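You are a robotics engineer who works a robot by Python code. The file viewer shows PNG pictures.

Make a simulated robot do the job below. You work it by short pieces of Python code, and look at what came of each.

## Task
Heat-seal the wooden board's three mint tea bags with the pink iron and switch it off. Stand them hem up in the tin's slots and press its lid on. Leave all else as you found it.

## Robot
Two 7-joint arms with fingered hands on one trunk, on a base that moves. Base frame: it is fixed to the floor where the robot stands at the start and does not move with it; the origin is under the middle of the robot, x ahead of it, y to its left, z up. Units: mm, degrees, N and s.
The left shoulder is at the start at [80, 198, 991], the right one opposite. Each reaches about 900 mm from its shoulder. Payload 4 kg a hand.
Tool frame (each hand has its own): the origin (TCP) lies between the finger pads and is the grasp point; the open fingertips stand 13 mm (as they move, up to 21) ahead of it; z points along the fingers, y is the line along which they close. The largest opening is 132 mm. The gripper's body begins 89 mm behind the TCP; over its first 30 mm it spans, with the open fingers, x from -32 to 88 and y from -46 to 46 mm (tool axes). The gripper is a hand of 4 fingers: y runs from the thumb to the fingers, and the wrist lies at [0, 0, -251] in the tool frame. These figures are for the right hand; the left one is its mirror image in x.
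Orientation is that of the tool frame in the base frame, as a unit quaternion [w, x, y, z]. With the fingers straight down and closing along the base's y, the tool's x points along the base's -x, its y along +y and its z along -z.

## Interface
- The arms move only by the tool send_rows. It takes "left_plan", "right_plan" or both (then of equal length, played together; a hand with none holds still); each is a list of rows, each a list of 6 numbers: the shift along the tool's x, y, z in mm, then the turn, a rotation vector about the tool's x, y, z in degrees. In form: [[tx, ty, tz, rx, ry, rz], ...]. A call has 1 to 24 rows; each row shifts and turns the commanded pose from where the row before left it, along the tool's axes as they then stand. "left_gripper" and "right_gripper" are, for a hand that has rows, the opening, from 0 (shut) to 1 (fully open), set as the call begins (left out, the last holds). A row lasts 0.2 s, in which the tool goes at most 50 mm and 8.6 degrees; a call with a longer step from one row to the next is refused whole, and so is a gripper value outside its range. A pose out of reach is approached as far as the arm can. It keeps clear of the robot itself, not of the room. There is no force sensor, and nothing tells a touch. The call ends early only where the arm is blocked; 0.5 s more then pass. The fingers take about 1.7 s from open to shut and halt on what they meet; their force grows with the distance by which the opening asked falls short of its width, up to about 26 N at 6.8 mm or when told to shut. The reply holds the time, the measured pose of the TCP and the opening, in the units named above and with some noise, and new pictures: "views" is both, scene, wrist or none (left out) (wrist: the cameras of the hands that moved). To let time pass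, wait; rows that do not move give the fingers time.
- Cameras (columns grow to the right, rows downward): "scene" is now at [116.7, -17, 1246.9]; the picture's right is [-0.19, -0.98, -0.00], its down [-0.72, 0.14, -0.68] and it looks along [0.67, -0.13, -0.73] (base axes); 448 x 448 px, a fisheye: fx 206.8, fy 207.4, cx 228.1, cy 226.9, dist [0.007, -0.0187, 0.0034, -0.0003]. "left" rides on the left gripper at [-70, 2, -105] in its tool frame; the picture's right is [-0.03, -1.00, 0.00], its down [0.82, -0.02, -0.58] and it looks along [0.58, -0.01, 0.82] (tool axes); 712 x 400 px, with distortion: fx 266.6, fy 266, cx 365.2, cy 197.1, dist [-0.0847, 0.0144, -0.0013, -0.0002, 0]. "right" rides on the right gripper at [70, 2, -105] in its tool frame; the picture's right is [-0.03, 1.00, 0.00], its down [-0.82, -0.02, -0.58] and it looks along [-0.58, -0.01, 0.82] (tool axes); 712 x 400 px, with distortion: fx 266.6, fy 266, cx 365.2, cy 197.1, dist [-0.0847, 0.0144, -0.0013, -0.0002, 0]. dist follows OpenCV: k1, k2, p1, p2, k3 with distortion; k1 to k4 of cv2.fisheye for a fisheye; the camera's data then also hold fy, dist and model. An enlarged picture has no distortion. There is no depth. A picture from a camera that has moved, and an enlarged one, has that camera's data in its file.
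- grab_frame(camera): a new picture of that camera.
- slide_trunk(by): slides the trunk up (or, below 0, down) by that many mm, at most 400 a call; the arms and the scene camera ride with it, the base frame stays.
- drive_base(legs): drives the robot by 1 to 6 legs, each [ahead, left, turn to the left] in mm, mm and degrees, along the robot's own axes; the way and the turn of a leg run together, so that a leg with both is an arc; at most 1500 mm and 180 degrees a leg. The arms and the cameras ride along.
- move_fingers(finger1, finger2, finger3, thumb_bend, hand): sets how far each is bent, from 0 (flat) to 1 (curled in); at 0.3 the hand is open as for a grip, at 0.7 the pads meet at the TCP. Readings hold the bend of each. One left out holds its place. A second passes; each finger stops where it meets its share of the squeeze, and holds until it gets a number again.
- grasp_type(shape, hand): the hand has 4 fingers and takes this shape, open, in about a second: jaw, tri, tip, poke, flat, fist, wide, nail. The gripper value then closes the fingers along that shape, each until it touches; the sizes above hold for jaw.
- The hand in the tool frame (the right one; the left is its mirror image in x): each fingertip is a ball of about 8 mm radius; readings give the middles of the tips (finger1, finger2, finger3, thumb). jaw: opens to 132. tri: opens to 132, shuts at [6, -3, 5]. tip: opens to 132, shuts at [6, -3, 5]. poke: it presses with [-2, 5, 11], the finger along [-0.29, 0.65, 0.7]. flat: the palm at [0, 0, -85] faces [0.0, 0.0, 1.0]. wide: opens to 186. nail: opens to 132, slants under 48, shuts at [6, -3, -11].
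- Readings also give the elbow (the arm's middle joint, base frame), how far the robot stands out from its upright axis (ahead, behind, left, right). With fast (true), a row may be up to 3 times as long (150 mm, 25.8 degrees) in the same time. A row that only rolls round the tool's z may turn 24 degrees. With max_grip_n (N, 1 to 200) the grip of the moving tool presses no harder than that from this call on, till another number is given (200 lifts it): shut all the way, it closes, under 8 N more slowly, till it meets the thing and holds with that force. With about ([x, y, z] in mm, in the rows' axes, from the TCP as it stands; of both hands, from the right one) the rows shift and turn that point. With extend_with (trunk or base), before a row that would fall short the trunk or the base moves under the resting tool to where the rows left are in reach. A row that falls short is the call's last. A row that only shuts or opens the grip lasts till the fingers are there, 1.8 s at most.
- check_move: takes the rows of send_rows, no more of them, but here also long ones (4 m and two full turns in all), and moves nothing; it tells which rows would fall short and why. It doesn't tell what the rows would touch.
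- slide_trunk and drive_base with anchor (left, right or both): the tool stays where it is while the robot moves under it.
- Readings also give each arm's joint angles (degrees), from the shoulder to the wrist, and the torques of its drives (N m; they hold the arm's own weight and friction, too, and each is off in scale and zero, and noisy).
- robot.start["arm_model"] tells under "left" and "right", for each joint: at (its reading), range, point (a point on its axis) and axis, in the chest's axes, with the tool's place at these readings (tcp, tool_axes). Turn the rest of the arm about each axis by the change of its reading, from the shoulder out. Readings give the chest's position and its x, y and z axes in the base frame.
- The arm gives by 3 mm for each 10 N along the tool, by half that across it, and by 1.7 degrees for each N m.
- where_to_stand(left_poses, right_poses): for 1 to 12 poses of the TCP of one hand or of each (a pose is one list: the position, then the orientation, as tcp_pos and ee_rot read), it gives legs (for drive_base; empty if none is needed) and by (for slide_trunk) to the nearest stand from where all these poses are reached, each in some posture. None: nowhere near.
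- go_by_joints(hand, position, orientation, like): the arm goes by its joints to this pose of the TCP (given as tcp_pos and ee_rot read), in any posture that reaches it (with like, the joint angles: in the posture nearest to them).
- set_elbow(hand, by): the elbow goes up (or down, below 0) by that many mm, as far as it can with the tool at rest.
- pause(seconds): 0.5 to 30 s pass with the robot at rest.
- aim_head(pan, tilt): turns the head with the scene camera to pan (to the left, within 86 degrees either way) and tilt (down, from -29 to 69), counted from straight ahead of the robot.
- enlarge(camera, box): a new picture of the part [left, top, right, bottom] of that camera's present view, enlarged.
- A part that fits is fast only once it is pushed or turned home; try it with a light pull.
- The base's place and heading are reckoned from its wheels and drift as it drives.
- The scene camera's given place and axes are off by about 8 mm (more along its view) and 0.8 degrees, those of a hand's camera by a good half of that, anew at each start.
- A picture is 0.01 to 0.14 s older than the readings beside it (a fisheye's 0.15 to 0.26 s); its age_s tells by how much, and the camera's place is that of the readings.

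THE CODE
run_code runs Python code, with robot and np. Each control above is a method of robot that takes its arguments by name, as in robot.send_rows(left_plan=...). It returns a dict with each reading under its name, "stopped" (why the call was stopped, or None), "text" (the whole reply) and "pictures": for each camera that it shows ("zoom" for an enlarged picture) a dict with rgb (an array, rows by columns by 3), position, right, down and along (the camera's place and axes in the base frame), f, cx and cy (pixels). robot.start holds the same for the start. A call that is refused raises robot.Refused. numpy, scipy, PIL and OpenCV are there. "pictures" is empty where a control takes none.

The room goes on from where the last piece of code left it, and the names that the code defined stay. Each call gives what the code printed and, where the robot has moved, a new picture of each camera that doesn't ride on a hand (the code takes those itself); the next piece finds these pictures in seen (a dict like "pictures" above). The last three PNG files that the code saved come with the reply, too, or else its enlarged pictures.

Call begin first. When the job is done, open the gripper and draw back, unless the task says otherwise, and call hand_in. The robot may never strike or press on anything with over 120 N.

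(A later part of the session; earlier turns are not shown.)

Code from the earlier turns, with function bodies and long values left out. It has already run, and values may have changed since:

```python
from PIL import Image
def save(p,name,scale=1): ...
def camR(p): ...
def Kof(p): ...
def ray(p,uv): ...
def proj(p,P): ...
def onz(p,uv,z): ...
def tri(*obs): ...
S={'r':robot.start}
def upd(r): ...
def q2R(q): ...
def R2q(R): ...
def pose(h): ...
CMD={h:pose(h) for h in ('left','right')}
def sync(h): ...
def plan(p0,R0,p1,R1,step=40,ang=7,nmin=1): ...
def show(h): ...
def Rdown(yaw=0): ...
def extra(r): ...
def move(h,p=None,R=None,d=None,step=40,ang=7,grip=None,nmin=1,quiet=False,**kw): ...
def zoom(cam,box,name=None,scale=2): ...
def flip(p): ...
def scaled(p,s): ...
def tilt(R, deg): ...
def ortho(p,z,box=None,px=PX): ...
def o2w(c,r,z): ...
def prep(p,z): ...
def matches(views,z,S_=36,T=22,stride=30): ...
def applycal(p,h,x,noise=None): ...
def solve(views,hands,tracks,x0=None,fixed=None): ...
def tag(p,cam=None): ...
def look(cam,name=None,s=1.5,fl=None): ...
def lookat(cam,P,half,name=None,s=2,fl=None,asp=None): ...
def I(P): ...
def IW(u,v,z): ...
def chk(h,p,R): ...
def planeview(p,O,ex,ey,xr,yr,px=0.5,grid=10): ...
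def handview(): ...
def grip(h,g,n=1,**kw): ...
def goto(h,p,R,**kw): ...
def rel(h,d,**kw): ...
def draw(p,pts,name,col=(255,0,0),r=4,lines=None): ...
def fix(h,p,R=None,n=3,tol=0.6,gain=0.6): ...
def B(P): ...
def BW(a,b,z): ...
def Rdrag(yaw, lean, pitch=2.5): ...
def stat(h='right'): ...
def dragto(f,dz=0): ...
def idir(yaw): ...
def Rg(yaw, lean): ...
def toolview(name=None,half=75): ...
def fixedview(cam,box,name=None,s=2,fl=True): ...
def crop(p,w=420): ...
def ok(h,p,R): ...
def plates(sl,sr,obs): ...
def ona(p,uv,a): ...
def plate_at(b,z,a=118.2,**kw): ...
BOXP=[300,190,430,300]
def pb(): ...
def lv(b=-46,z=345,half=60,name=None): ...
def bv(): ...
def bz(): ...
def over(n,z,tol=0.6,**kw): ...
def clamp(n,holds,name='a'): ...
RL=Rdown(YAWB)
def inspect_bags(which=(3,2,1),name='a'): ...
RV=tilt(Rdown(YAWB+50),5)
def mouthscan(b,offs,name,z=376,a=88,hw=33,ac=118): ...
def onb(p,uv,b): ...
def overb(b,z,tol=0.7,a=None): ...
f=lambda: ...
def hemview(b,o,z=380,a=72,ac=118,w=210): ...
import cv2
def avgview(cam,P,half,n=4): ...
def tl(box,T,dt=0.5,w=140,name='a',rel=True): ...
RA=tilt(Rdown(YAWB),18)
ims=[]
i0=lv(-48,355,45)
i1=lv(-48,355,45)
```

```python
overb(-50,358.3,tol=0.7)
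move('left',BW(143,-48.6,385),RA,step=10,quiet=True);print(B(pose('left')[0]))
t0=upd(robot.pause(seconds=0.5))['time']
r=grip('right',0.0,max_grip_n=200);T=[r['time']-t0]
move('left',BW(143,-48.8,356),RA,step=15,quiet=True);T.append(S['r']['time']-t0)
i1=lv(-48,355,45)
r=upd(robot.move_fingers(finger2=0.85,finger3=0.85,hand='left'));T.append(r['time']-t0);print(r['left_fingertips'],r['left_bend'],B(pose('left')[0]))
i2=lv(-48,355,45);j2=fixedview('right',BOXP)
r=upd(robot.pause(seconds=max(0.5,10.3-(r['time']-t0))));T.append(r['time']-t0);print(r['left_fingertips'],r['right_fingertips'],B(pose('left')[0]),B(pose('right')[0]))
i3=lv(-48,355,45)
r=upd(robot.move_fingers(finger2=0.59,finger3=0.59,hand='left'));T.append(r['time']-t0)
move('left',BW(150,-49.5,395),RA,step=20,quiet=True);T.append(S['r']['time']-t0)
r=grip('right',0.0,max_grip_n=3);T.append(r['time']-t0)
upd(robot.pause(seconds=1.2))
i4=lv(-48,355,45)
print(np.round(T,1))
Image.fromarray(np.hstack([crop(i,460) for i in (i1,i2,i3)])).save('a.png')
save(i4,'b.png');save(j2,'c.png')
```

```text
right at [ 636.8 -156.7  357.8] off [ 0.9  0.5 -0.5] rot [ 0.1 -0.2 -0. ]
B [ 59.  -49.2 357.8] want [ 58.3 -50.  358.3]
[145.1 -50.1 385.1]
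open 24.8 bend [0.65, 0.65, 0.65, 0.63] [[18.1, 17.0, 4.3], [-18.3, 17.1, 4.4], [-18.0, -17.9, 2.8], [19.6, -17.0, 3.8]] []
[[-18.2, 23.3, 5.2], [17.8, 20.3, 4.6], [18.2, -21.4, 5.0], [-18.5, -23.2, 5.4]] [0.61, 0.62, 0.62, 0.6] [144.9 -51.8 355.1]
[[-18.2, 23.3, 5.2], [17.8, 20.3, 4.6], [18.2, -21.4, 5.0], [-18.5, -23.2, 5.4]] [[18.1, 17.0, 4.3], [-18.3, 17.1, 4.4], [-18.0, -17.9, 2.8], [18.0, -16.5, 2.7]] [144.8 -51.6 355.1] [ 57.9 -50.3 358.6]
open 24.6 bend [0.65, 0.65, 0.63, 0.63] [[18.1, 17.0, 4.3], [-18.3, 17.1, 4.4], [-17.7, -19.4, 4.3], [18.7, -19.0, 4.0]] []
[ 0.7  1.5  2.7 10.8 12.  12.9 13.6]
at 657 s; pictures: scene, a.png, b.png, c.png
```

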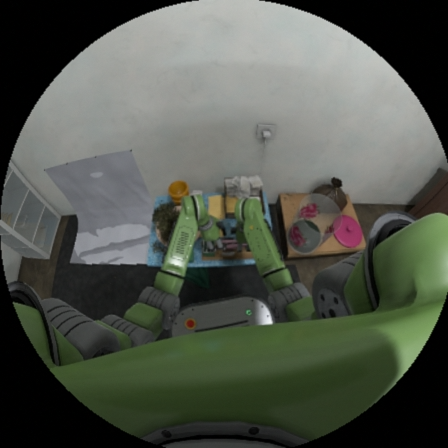

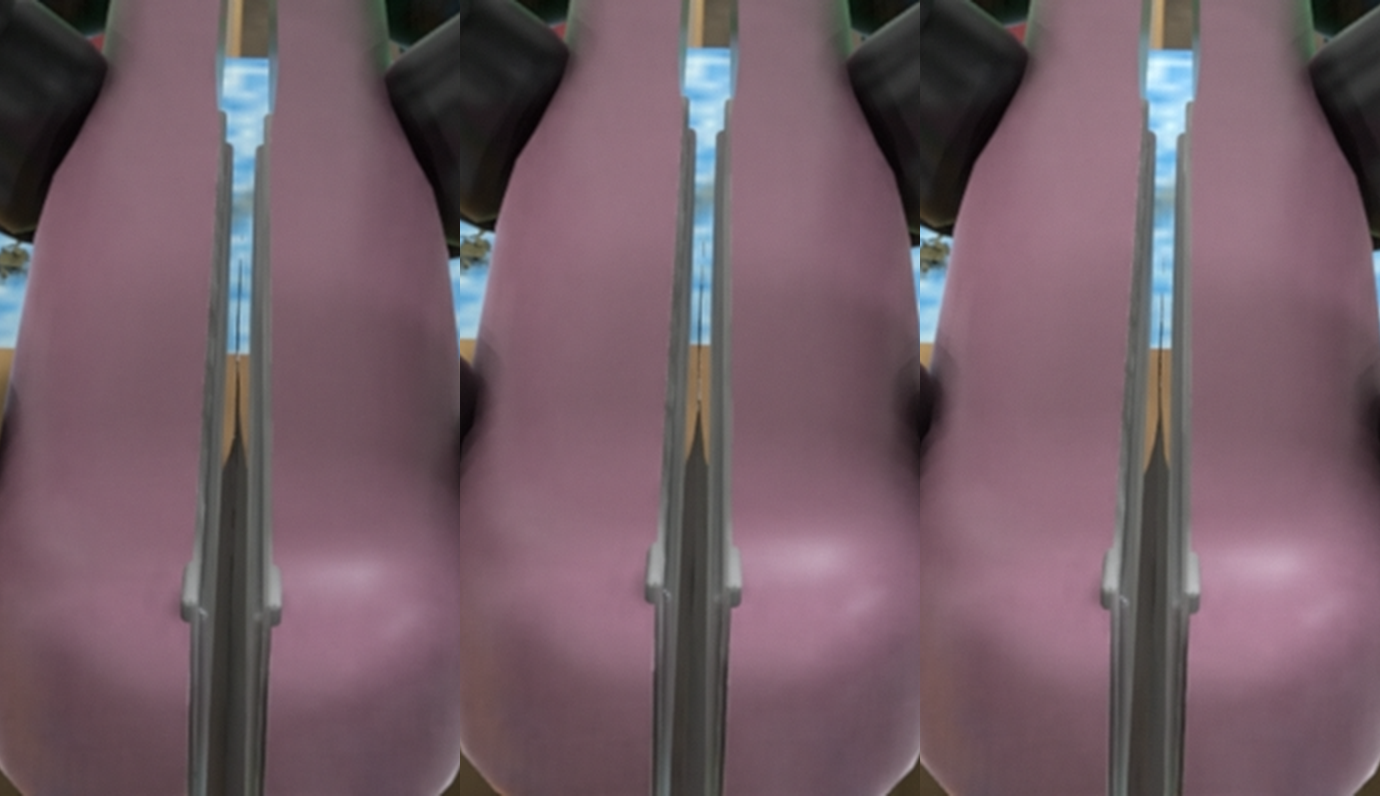

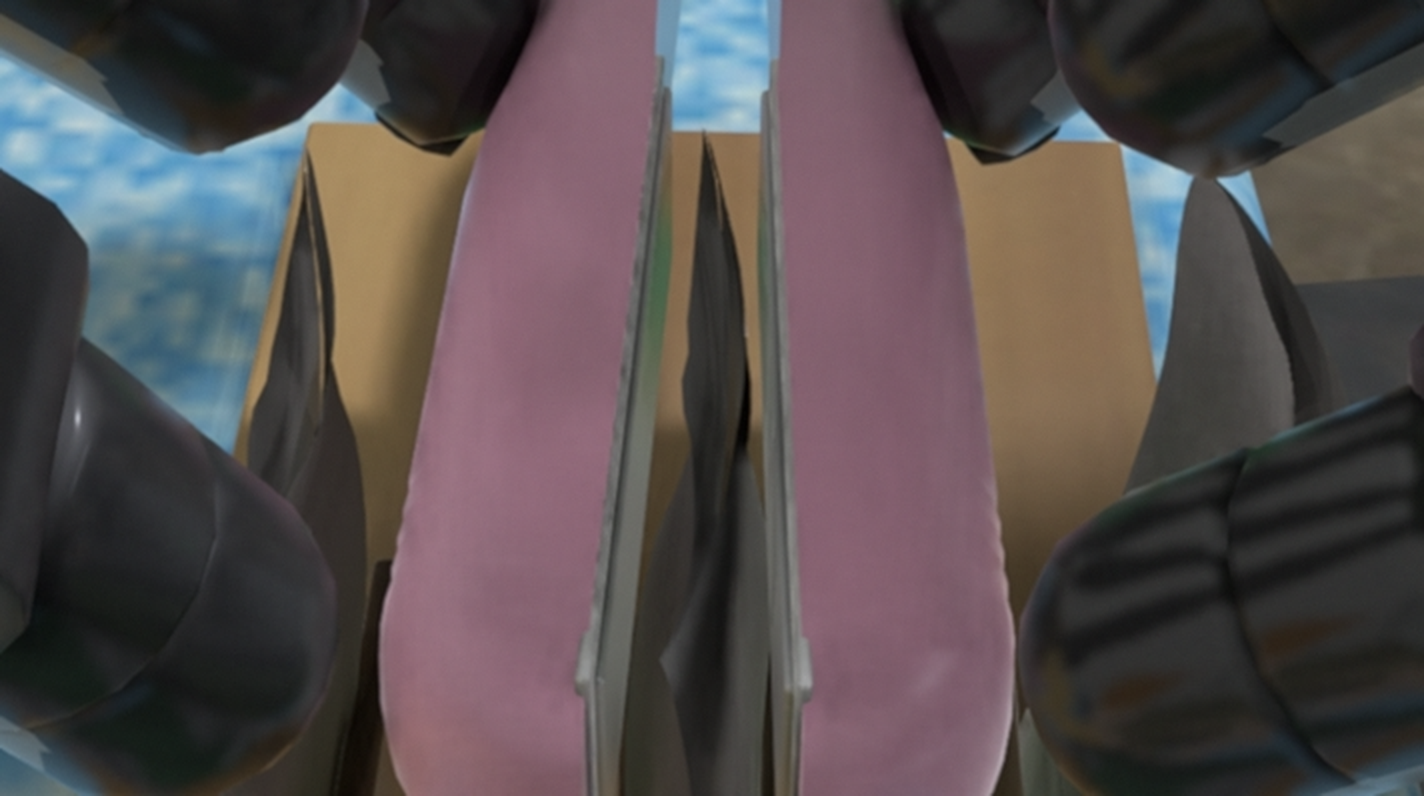

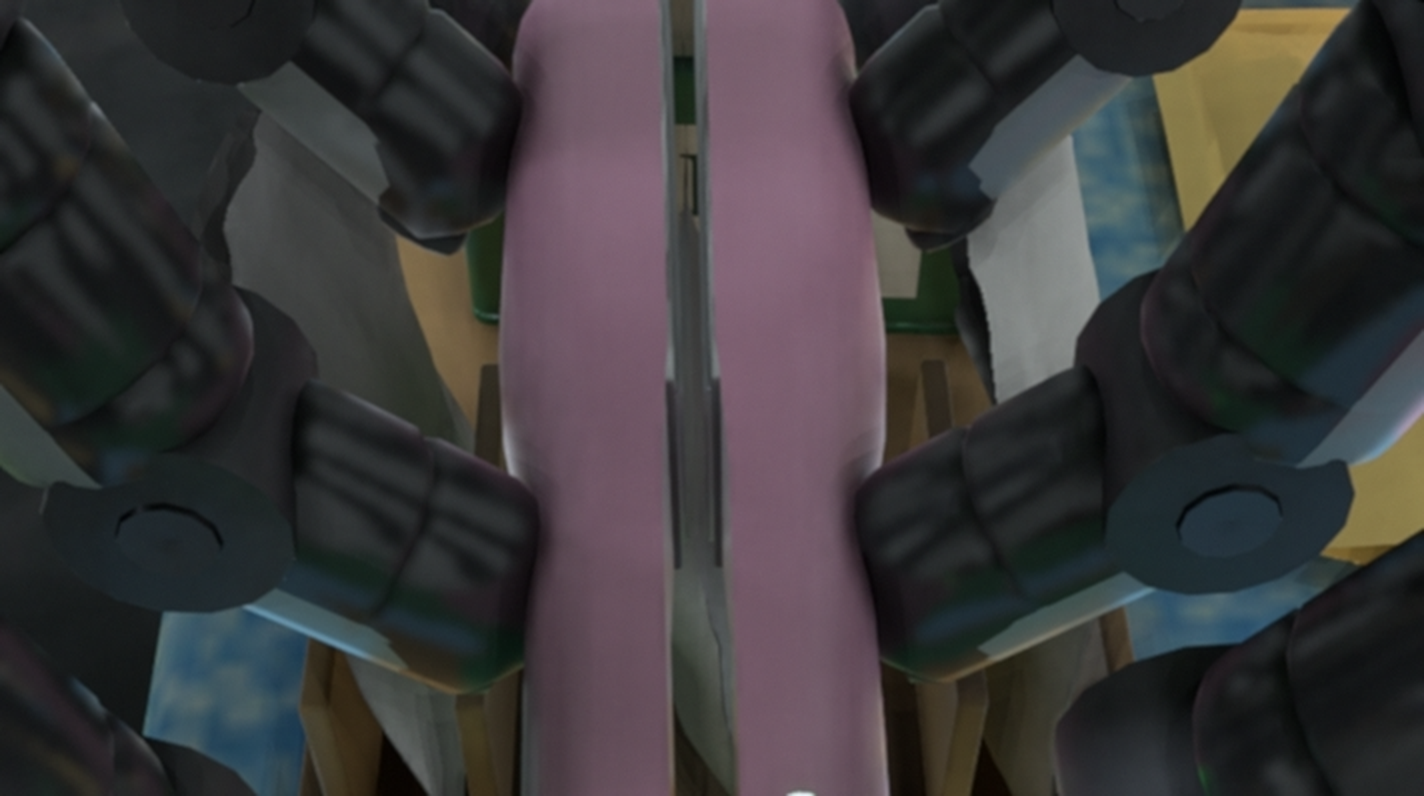

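```python
move('left',BW(175,-49.5,420),RA,quiet=True)
r=grip('left',1.0,n=1)
overb(-50,390,tol=3)
r=grip('right',0.0,max_grip_n=7)
move('right',BW(-75,-30,410),CMD['right'][1],quiet=True)
move('left',BW(130,-48,405),RL,quiet=True)
def scan2(b,offs,name,z=376,a=75,ac=117,w=200,gam=0.7):
    ims=[]
    for o in offs:
        move('left',BW(a,b+o+2.5,z),RL,quiet=True)
        p=robot.grab_frame(camera='left')['pictures']['left']
        uv=proj(p,BW(ac,b,352));v=min(uv[1],400-52)
        acc=[]
        for k in range(3):
            zz=robot.enlarge(camera='left',box=[int(uv[0]-92),int(v-52),int(uv[0]+92),int(v+52)])['pictures']['zoom']
            if zz['down'][2]>0: zz=flip(zz)
            acc.append(zz['rgb'].astype(np.float32))
        im=cv2.resize(np.mean(acc,0),(1958,1100),interpolation=cv2.INTER_CUBIC)
        c=im[:,979-w//2:979+w//2]
        ims.append(np.clip(255*(np.clip(c,0,None)/np.percentile(c,99))**gam,0,255).astype(np.uint8));print(B(p['position']))
    Image.fromarray(np.hstack(ims)).save(name+'.png')
scan2(-49,[18,12,6,0,-6,-12,-18],'a')
```

```text
open 131.9 bend [0.3, 0.3, 0.3, 0.3] [[-17.5, 74.7, 5.4], [18.3, 74.7, 5.6], [18.7, -73.6, 5.8], [-18.2, -74.2, 6.5]] []
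right at [ 634.8 -157.4  390.2] off [-1.1 -0.2  0.2] rot [ 0.1 -0.2 -0. ]
B [ 58.  -51.  390.2] want [ 58.3 -50.  390. ]
open 25.6 bend [0.64, 0.65, 0.65, 0.62] [[18.0, 18.4, 4.7], [-18.2, 18.1, 4.4], [-17.6, -18.1, 4.0], [18.0, -18.3, 4.3]] []
[143.2 -31.5 480.2]
[144.9 -37.9 480. ]
[145.7 -42.3 480.3]
[144.2 -49.5 480.3]
[144.7 -55.8 478.8]
[144.4 -61.6 480.5]
[144.4 -68.4 479.6]
at 668 s; pictures: scene, a.png
```

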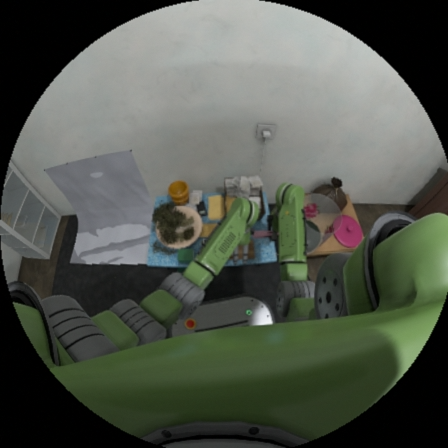

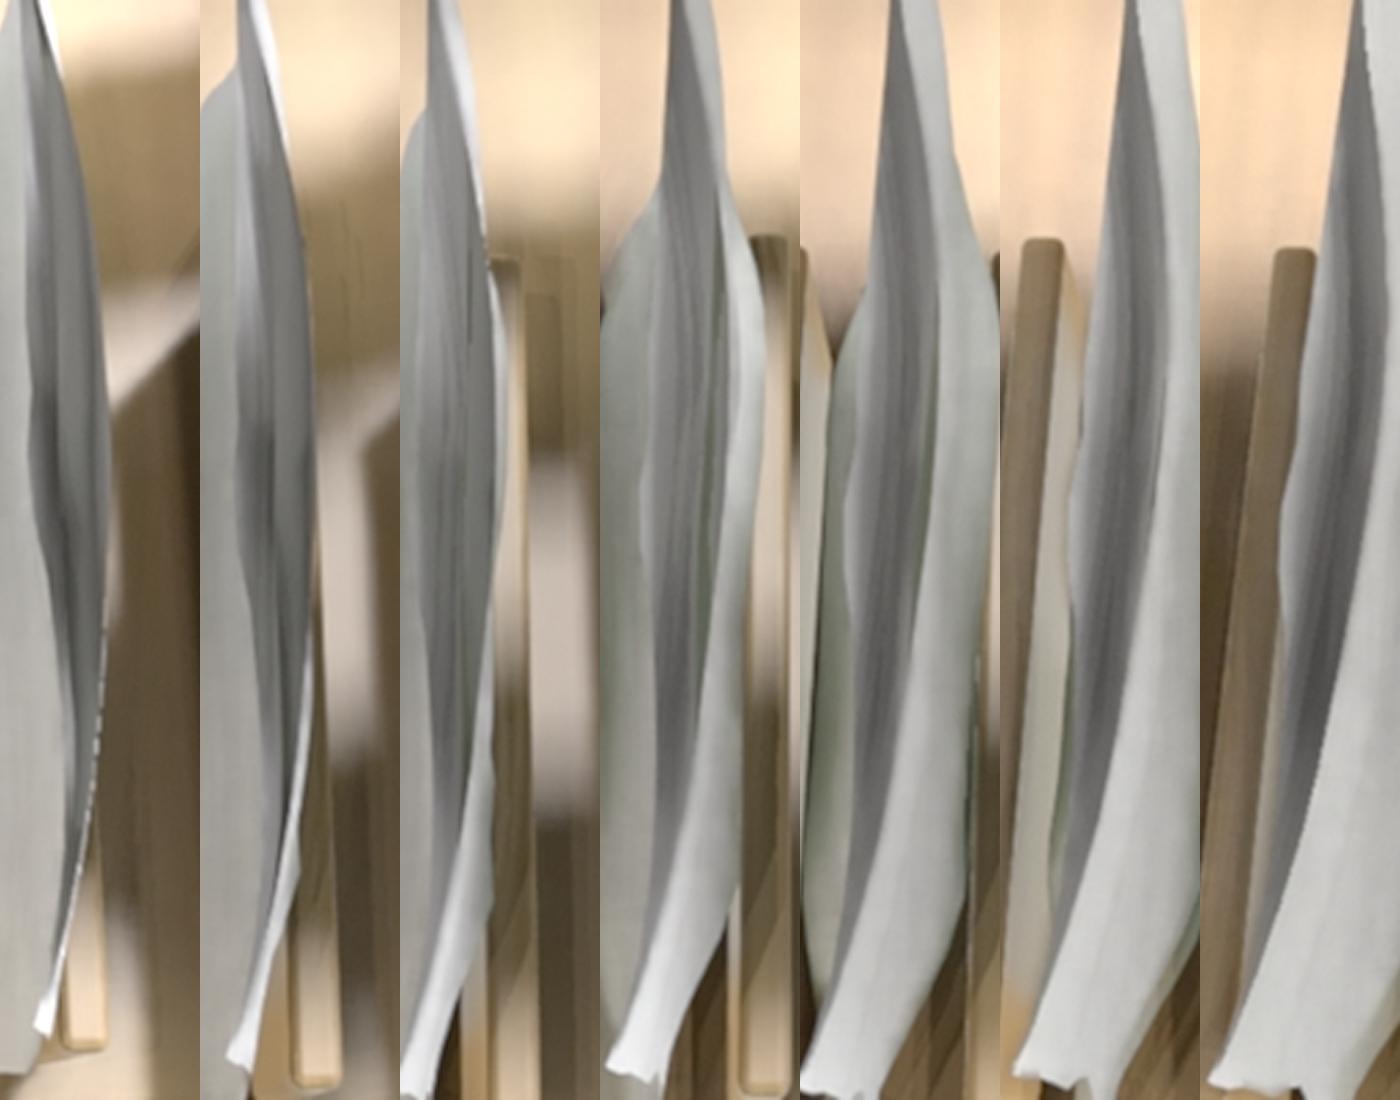

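```python
move('left',BW(150,-20,410),RL,quiet=True)
move('left',BW(215,-17,400),RA,quiet=True)
overb(-18,388,tol=1.0,a=34)
r=grip('right',0.0,max_grip_n=3);upd(robot.pause(seconds=1.2))
overb(-18,377,tol=0.8,a=34)
save(lv(-16,355,50),'a.png')
save(fixedview('right',BOXP),'b.png')
```

```text
right at [ 664.2 -186.9  387.9] off [ 0.8 -0.4 -0.1] rot [0.  0.2 0.1]
B [ 33.8 -17.1 387.9] want [ 34. -18. 388.]
open 25.3 bend [0.64, 0.64, 0.64, 0.63] [[18.3, 18.8, 5.5], [-18.2, 19.4, 4.4], [-18.4, -19.1, 4.2], [17.9, -17.4, 3.5]] []
right at [ 661.8 -186.4  377. ] off [-1.6  0.1  0. ] rot [-0.1 -0.2  0. ]
B [ 33.9 -19.6 377. ] want [ 34. -18. 377.]
at 677 s; pictures: scene, a.png, b.png
```

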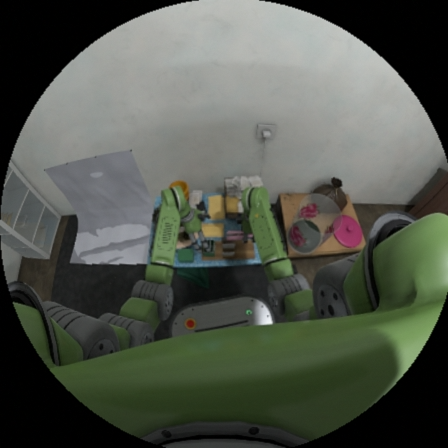

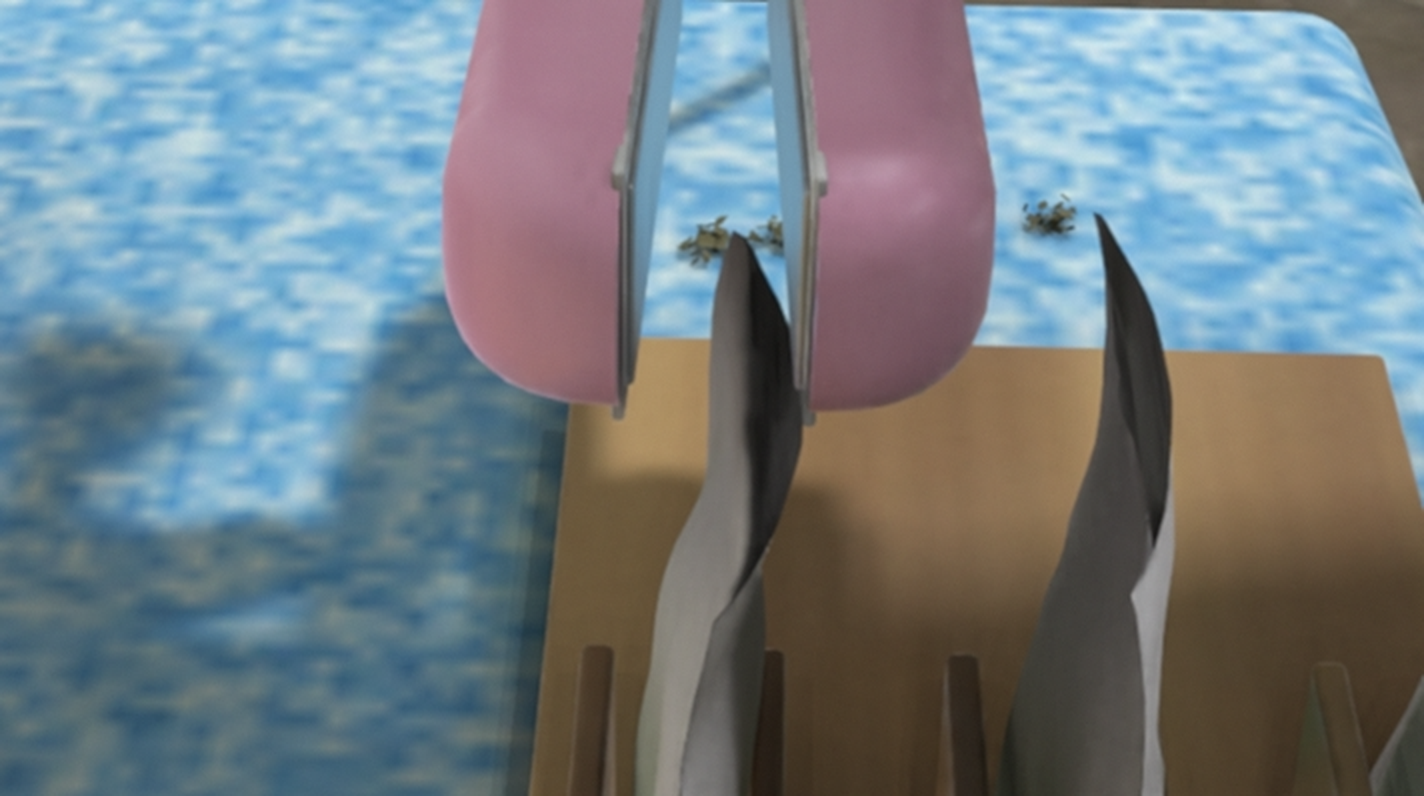

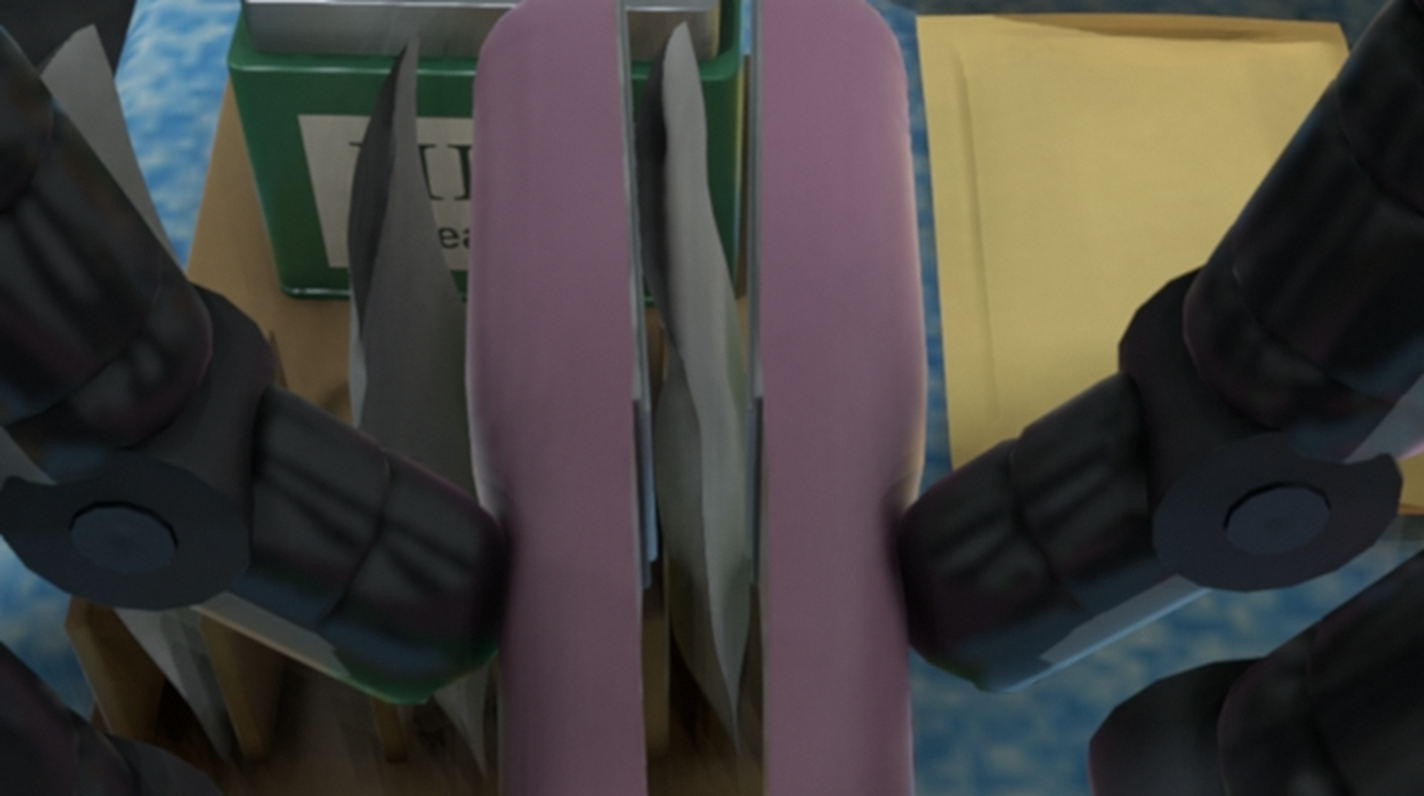

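```python
overb(-22.7,377,tol=0.8,a=34)
overb(-22.5,366,tol=1.0,a=34)
overb(-20.5,359.5,tol=0.8,a=34)
uv=proj(robot.grab_frame(camera='left')['pictures']['left'],BW(112,-19,350));box=[int(uv[0]-59),int(uv[1]-33),int(uv[0]+59),int(uv[1]+33)]
ims=tl(box,3.0,1.1,w=270)
```

```text
right at [ 657.3 -185.7  377.4] off [-1.4  0.1  0.4] rot [-0.  -0.2 -0. ]
B [ 33.8 -24.1 377.4] want [ 34.  -22.7 377. ]
right at [ 660.  -186.1  365.6] off [ 1.1 -0.3 -0.4] rot [ 0.  0. -0.]
B [ 33.9 -21.4 365.6] want [ 34.  -22.5 366. ]
right at [ 660.7 -186.4  359.8] off [-0.2 -0.3  0.3] rot [ 0.  0. -0.]
B [ 33.7 -20.7 359.8] want [ 34.  -20.5 359.5]
open 24.6 bend [0.65, 0.65, 0.65, 0.63] [[18.0, 16.9, 3.9], [-17.5, 17.5, 4.5], [-18.4, -17.6, 3.4], [19.4, -15.9, 2.9]] []
open 24.0 bend [0.64, 0.64, 0.64, 0.63] [[17.7, 18.4, 4.7], [-17.9, 17.9, 4.8], [-17.9, -18.6, 4.4], [19.0, -18.2, 3.5]] []
[0, 0.7, 2.0, 3.1, 3.8]
at 689 s; pictures: scene, a.png
```

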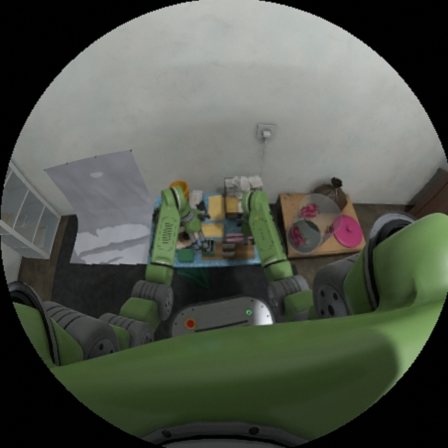

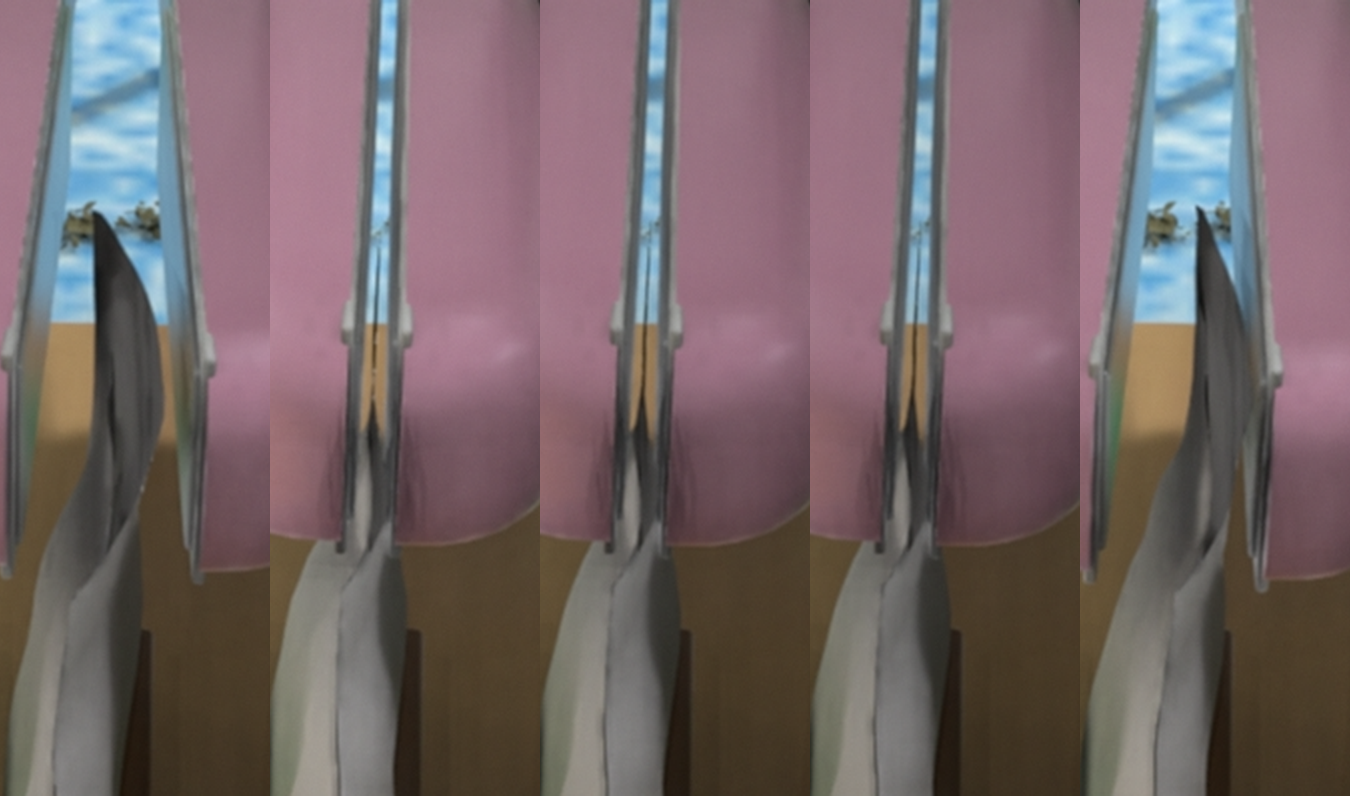

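```python
overb(-21.5,380,tol=2,a=34)
move('left',BW(235,-19,405),RA,quiet=True)
overb(-22,379,tol=0.8,a=85)
i0=lv(-19,355,50)
save(i0,'b.png');save(fixedview('right',BOXP),'c.png')
```

```text
right at [ 659.1 -184.8  380.7] off [-0.8  1.2  0.7] rot [-0.  -0.2 -0. ]
B [ 35.  -22.5 380.7] want [ 34.  -21.5 380. ]
right at [ 667.6 -134.   380.1] off [-0.3  1.6  1.1] rot [-0.  -0.2  0. ]
B [ 86.5 -22.6 380.1] want [ 85. -22. 379.]
at 694 s; pictures: scene, b.png, c.png
```

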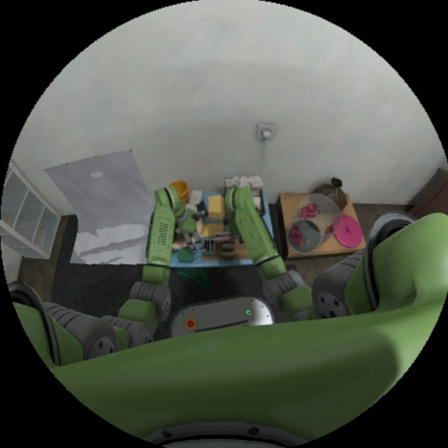

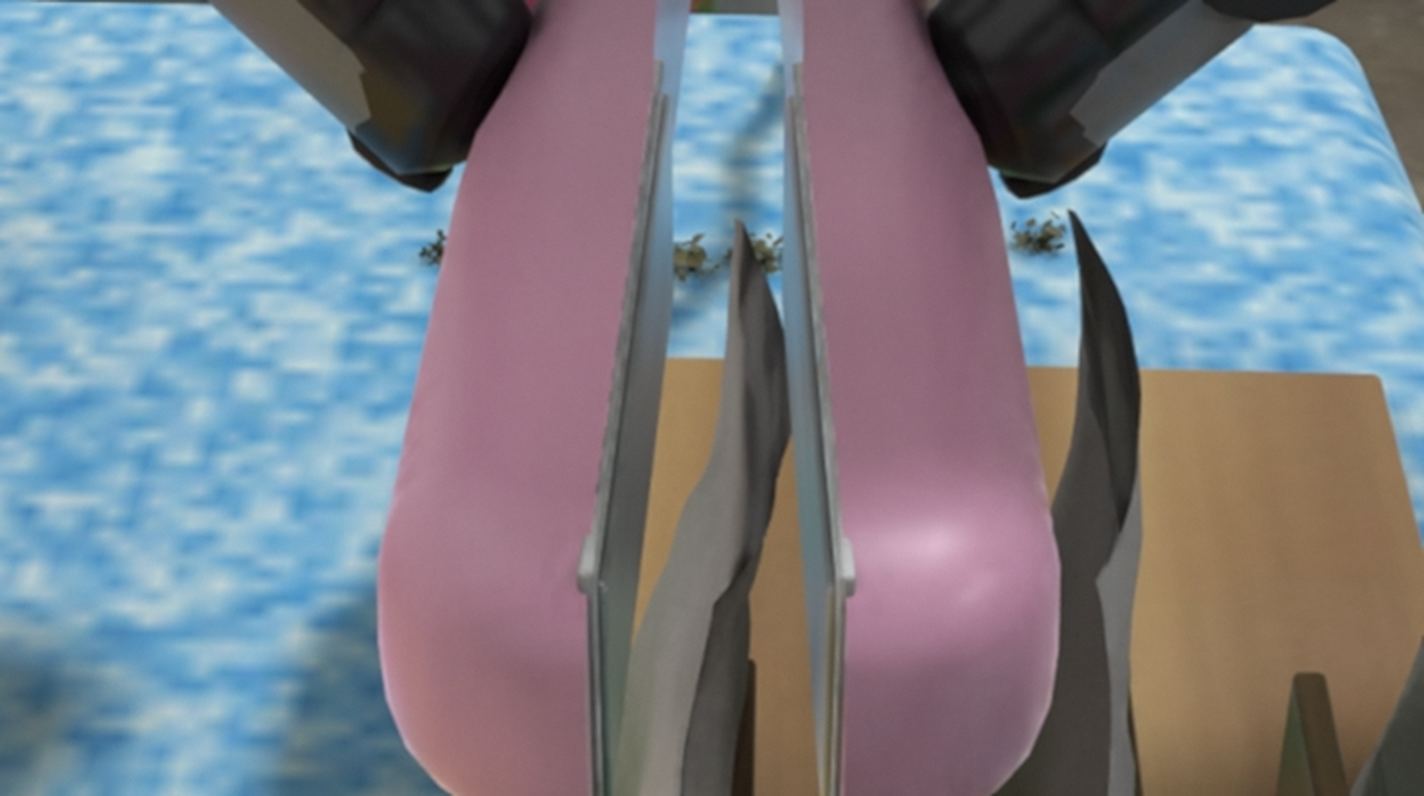

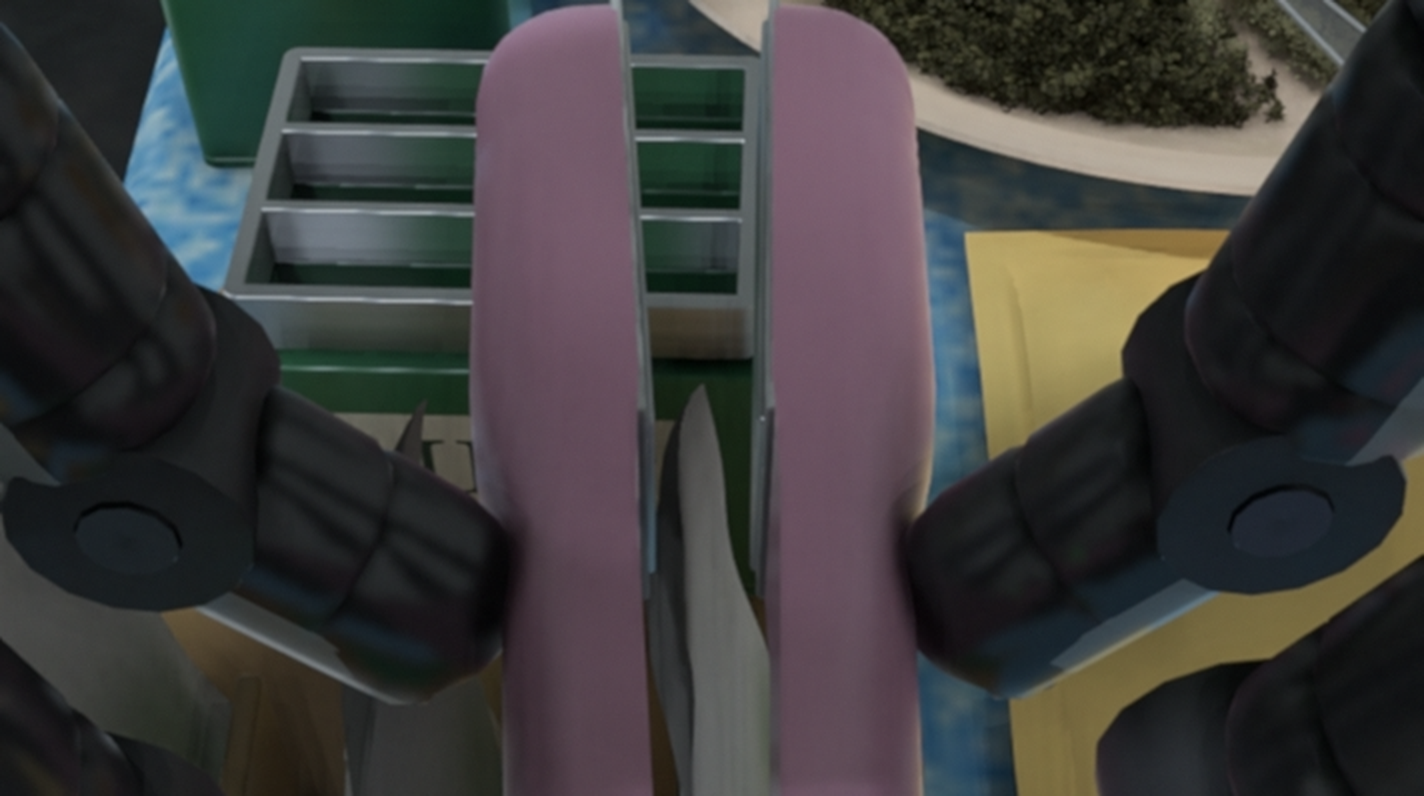

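```python
overb(-24.5,378,tol=0.8,a=84)
overb(-24,367,tol=1.0,a=84)
overb(-19.5,361,tol=0.8,a=84)
uv=proj(robot.grab_frame(camera='left')['pictures']['left'],BW(128,-19,352));box=[int(uv[0]-70),int(uv[1]-39),int(uv[0]+70),int(uv[1]+39)]
ims=tl(box,3.0,1.1,w=270)
overb(-21,388,tol=3,a=84)
r=grip('right',0.0,max_grip_n=7)
move('right',BW(-75,-30,410),CMD['right'][1],quiet=True)
move('left',BW(190,-110,405),RV,quiet=True)
pB=lookat('left',BW(118,-45,345),65,'b')
```

```text
right at [ 665.6 -136.7  377.8] off [ 0.3 -0.5 -0.2] rot [ 0.1  0.1 -0. ]
B [ 83.5 -24.1 377.8] want [ 84.  -24.5 378. ]
right at [ 665.9 -135.5  367.1] off [0.1 0.7 0.1] rot [0.1 0.1 0. ]
B [ 84.8 -24.  367.1] want [ 84. -24. 367.]
right at [ 670.6 -137.3  361.2] off [ 0.4 -0.3  0.2] rot [0.1 0.1 0. ]
B [ 83.8 -19.1 361.2] want [ 84.  -19.5 361. ]
open 23.9 bend [0.65, 0.65, 0.65, 0.63] [[18.2, 15.9, 4.1], [-18.2, 17.6, 2.9], [-18.6, -16.3, 2.8], [18.3, -17.0, 3.3]] []
open 24.1 bend [0.65, 0.64, 0.64, 0.63] [[17.8, 16.6, 4.0], [-18.2, 17.9, 4.4], [-17.0, -17.7, 4.2], [18.2, -18.2, 4.2]] []
[0, 0.6, 1.9, 3.2, 4.0]
right at [ 669.5 -136.5  388.4] off [0.7 0.2 0.4] rot [0. 0. 0.]
B [ 84.4 -20.3 388.4] want [ 84. -21. 388.]
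open 21.7 bend [0.65, 0.65, 0.64, 0.64] [[17.5, 16.7, 5.4], [-18.3, 18.5, 4.4], [-18.2, -18.0, 3.7], [18.3, -17.6, 5.9]] []
at 710 s; pictures: scene, a.png, b.png
```

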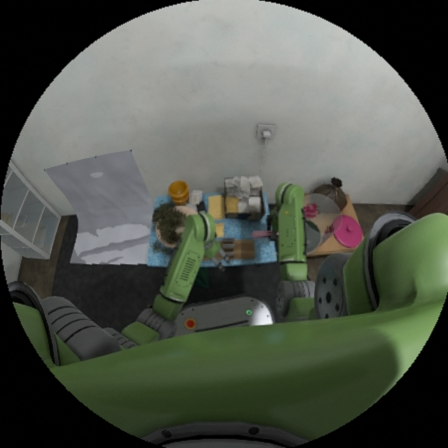

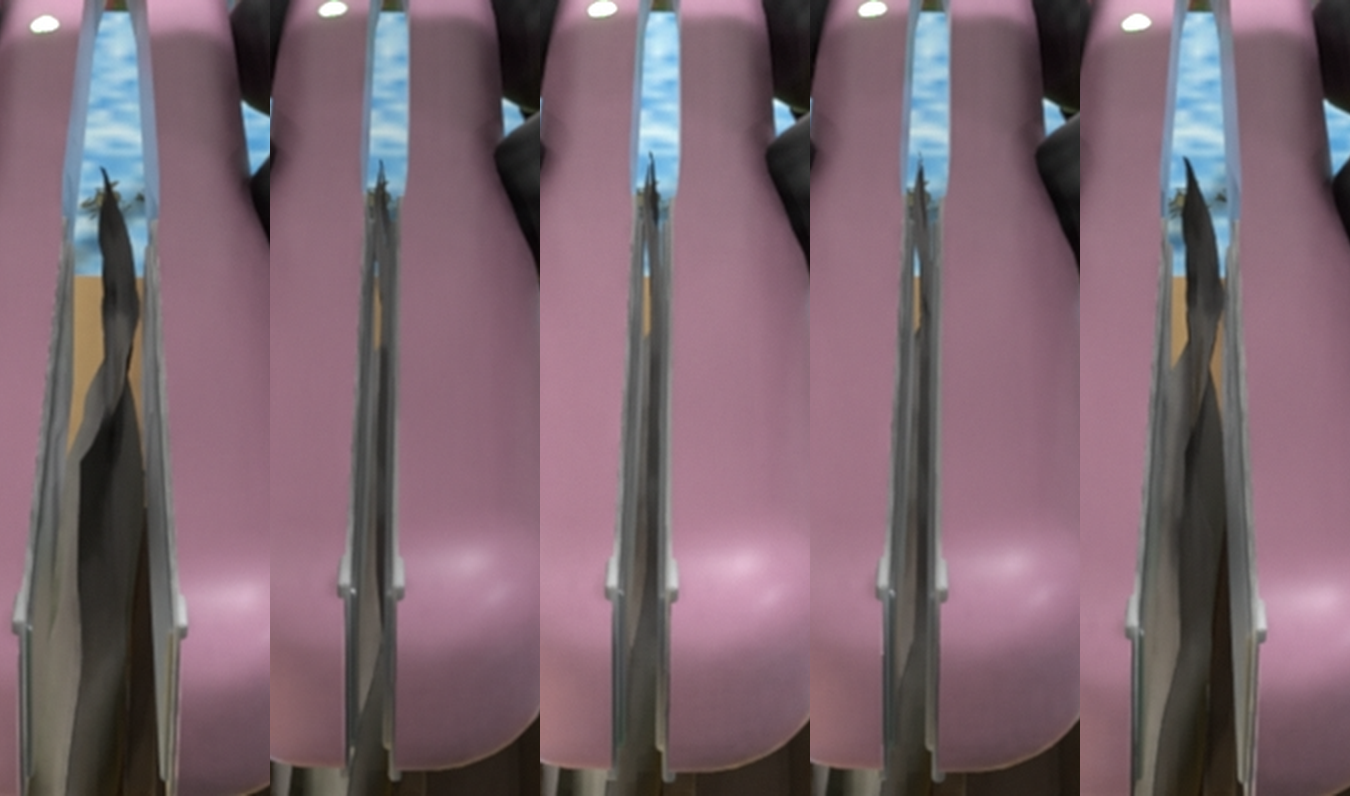

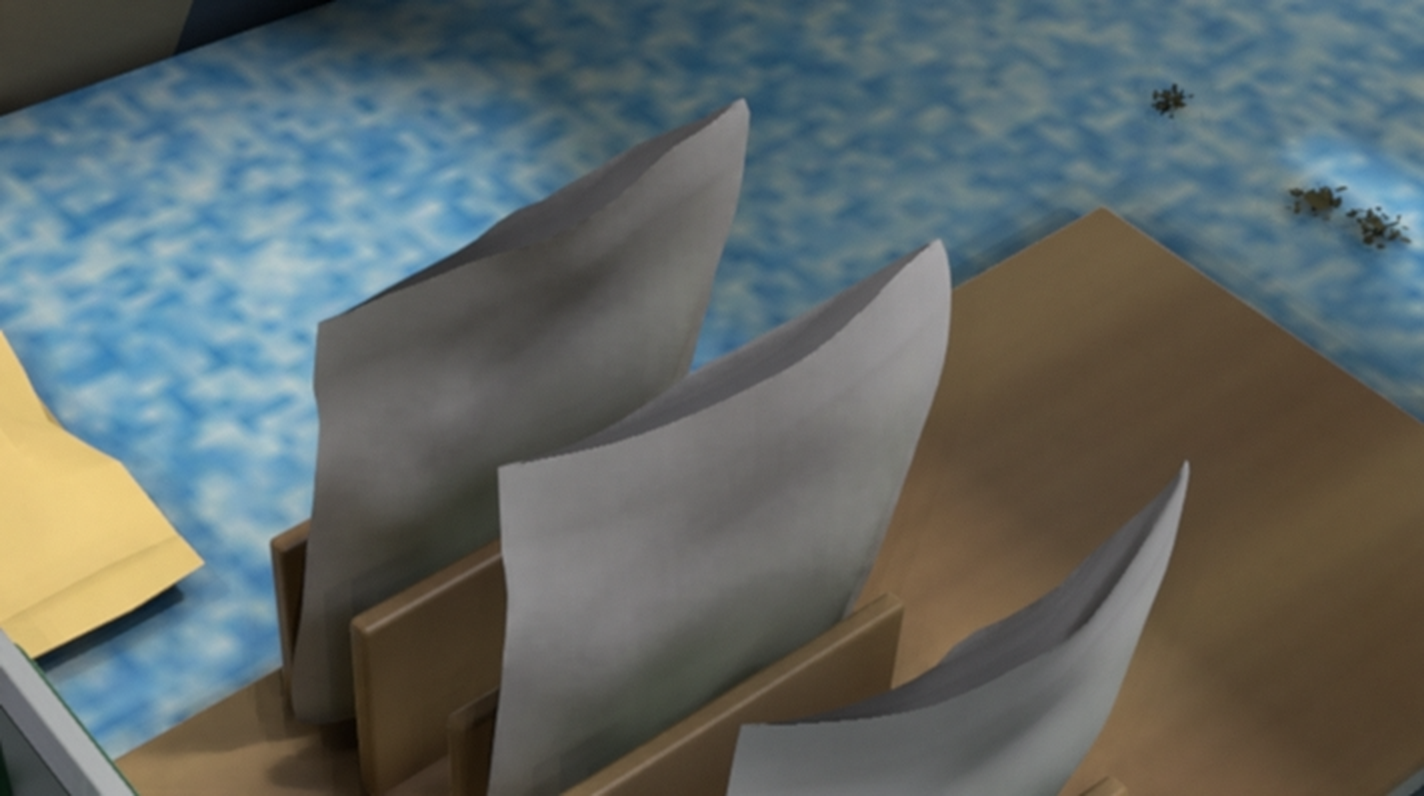

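```python
z=robot.enlarge(camera='right',box=[305,150,425,218])['pictures']['zoom']
save(scaled(flip(z) if z['down'][2]>0 else z,2),'a.png')
zoom('scene',[235,110,315,270],'s.png')
move('left',BW(130,-100,405),RL,quiet=True)
ims=[hemview(-88,o,z=385,w=340) for o in (-8,-18,-28,-38)]
Image.fromarray(np.hstack(ims)).save('b.png')
```

```text
at 715 s; pictures: scene, a.png, s.png, b.png
```

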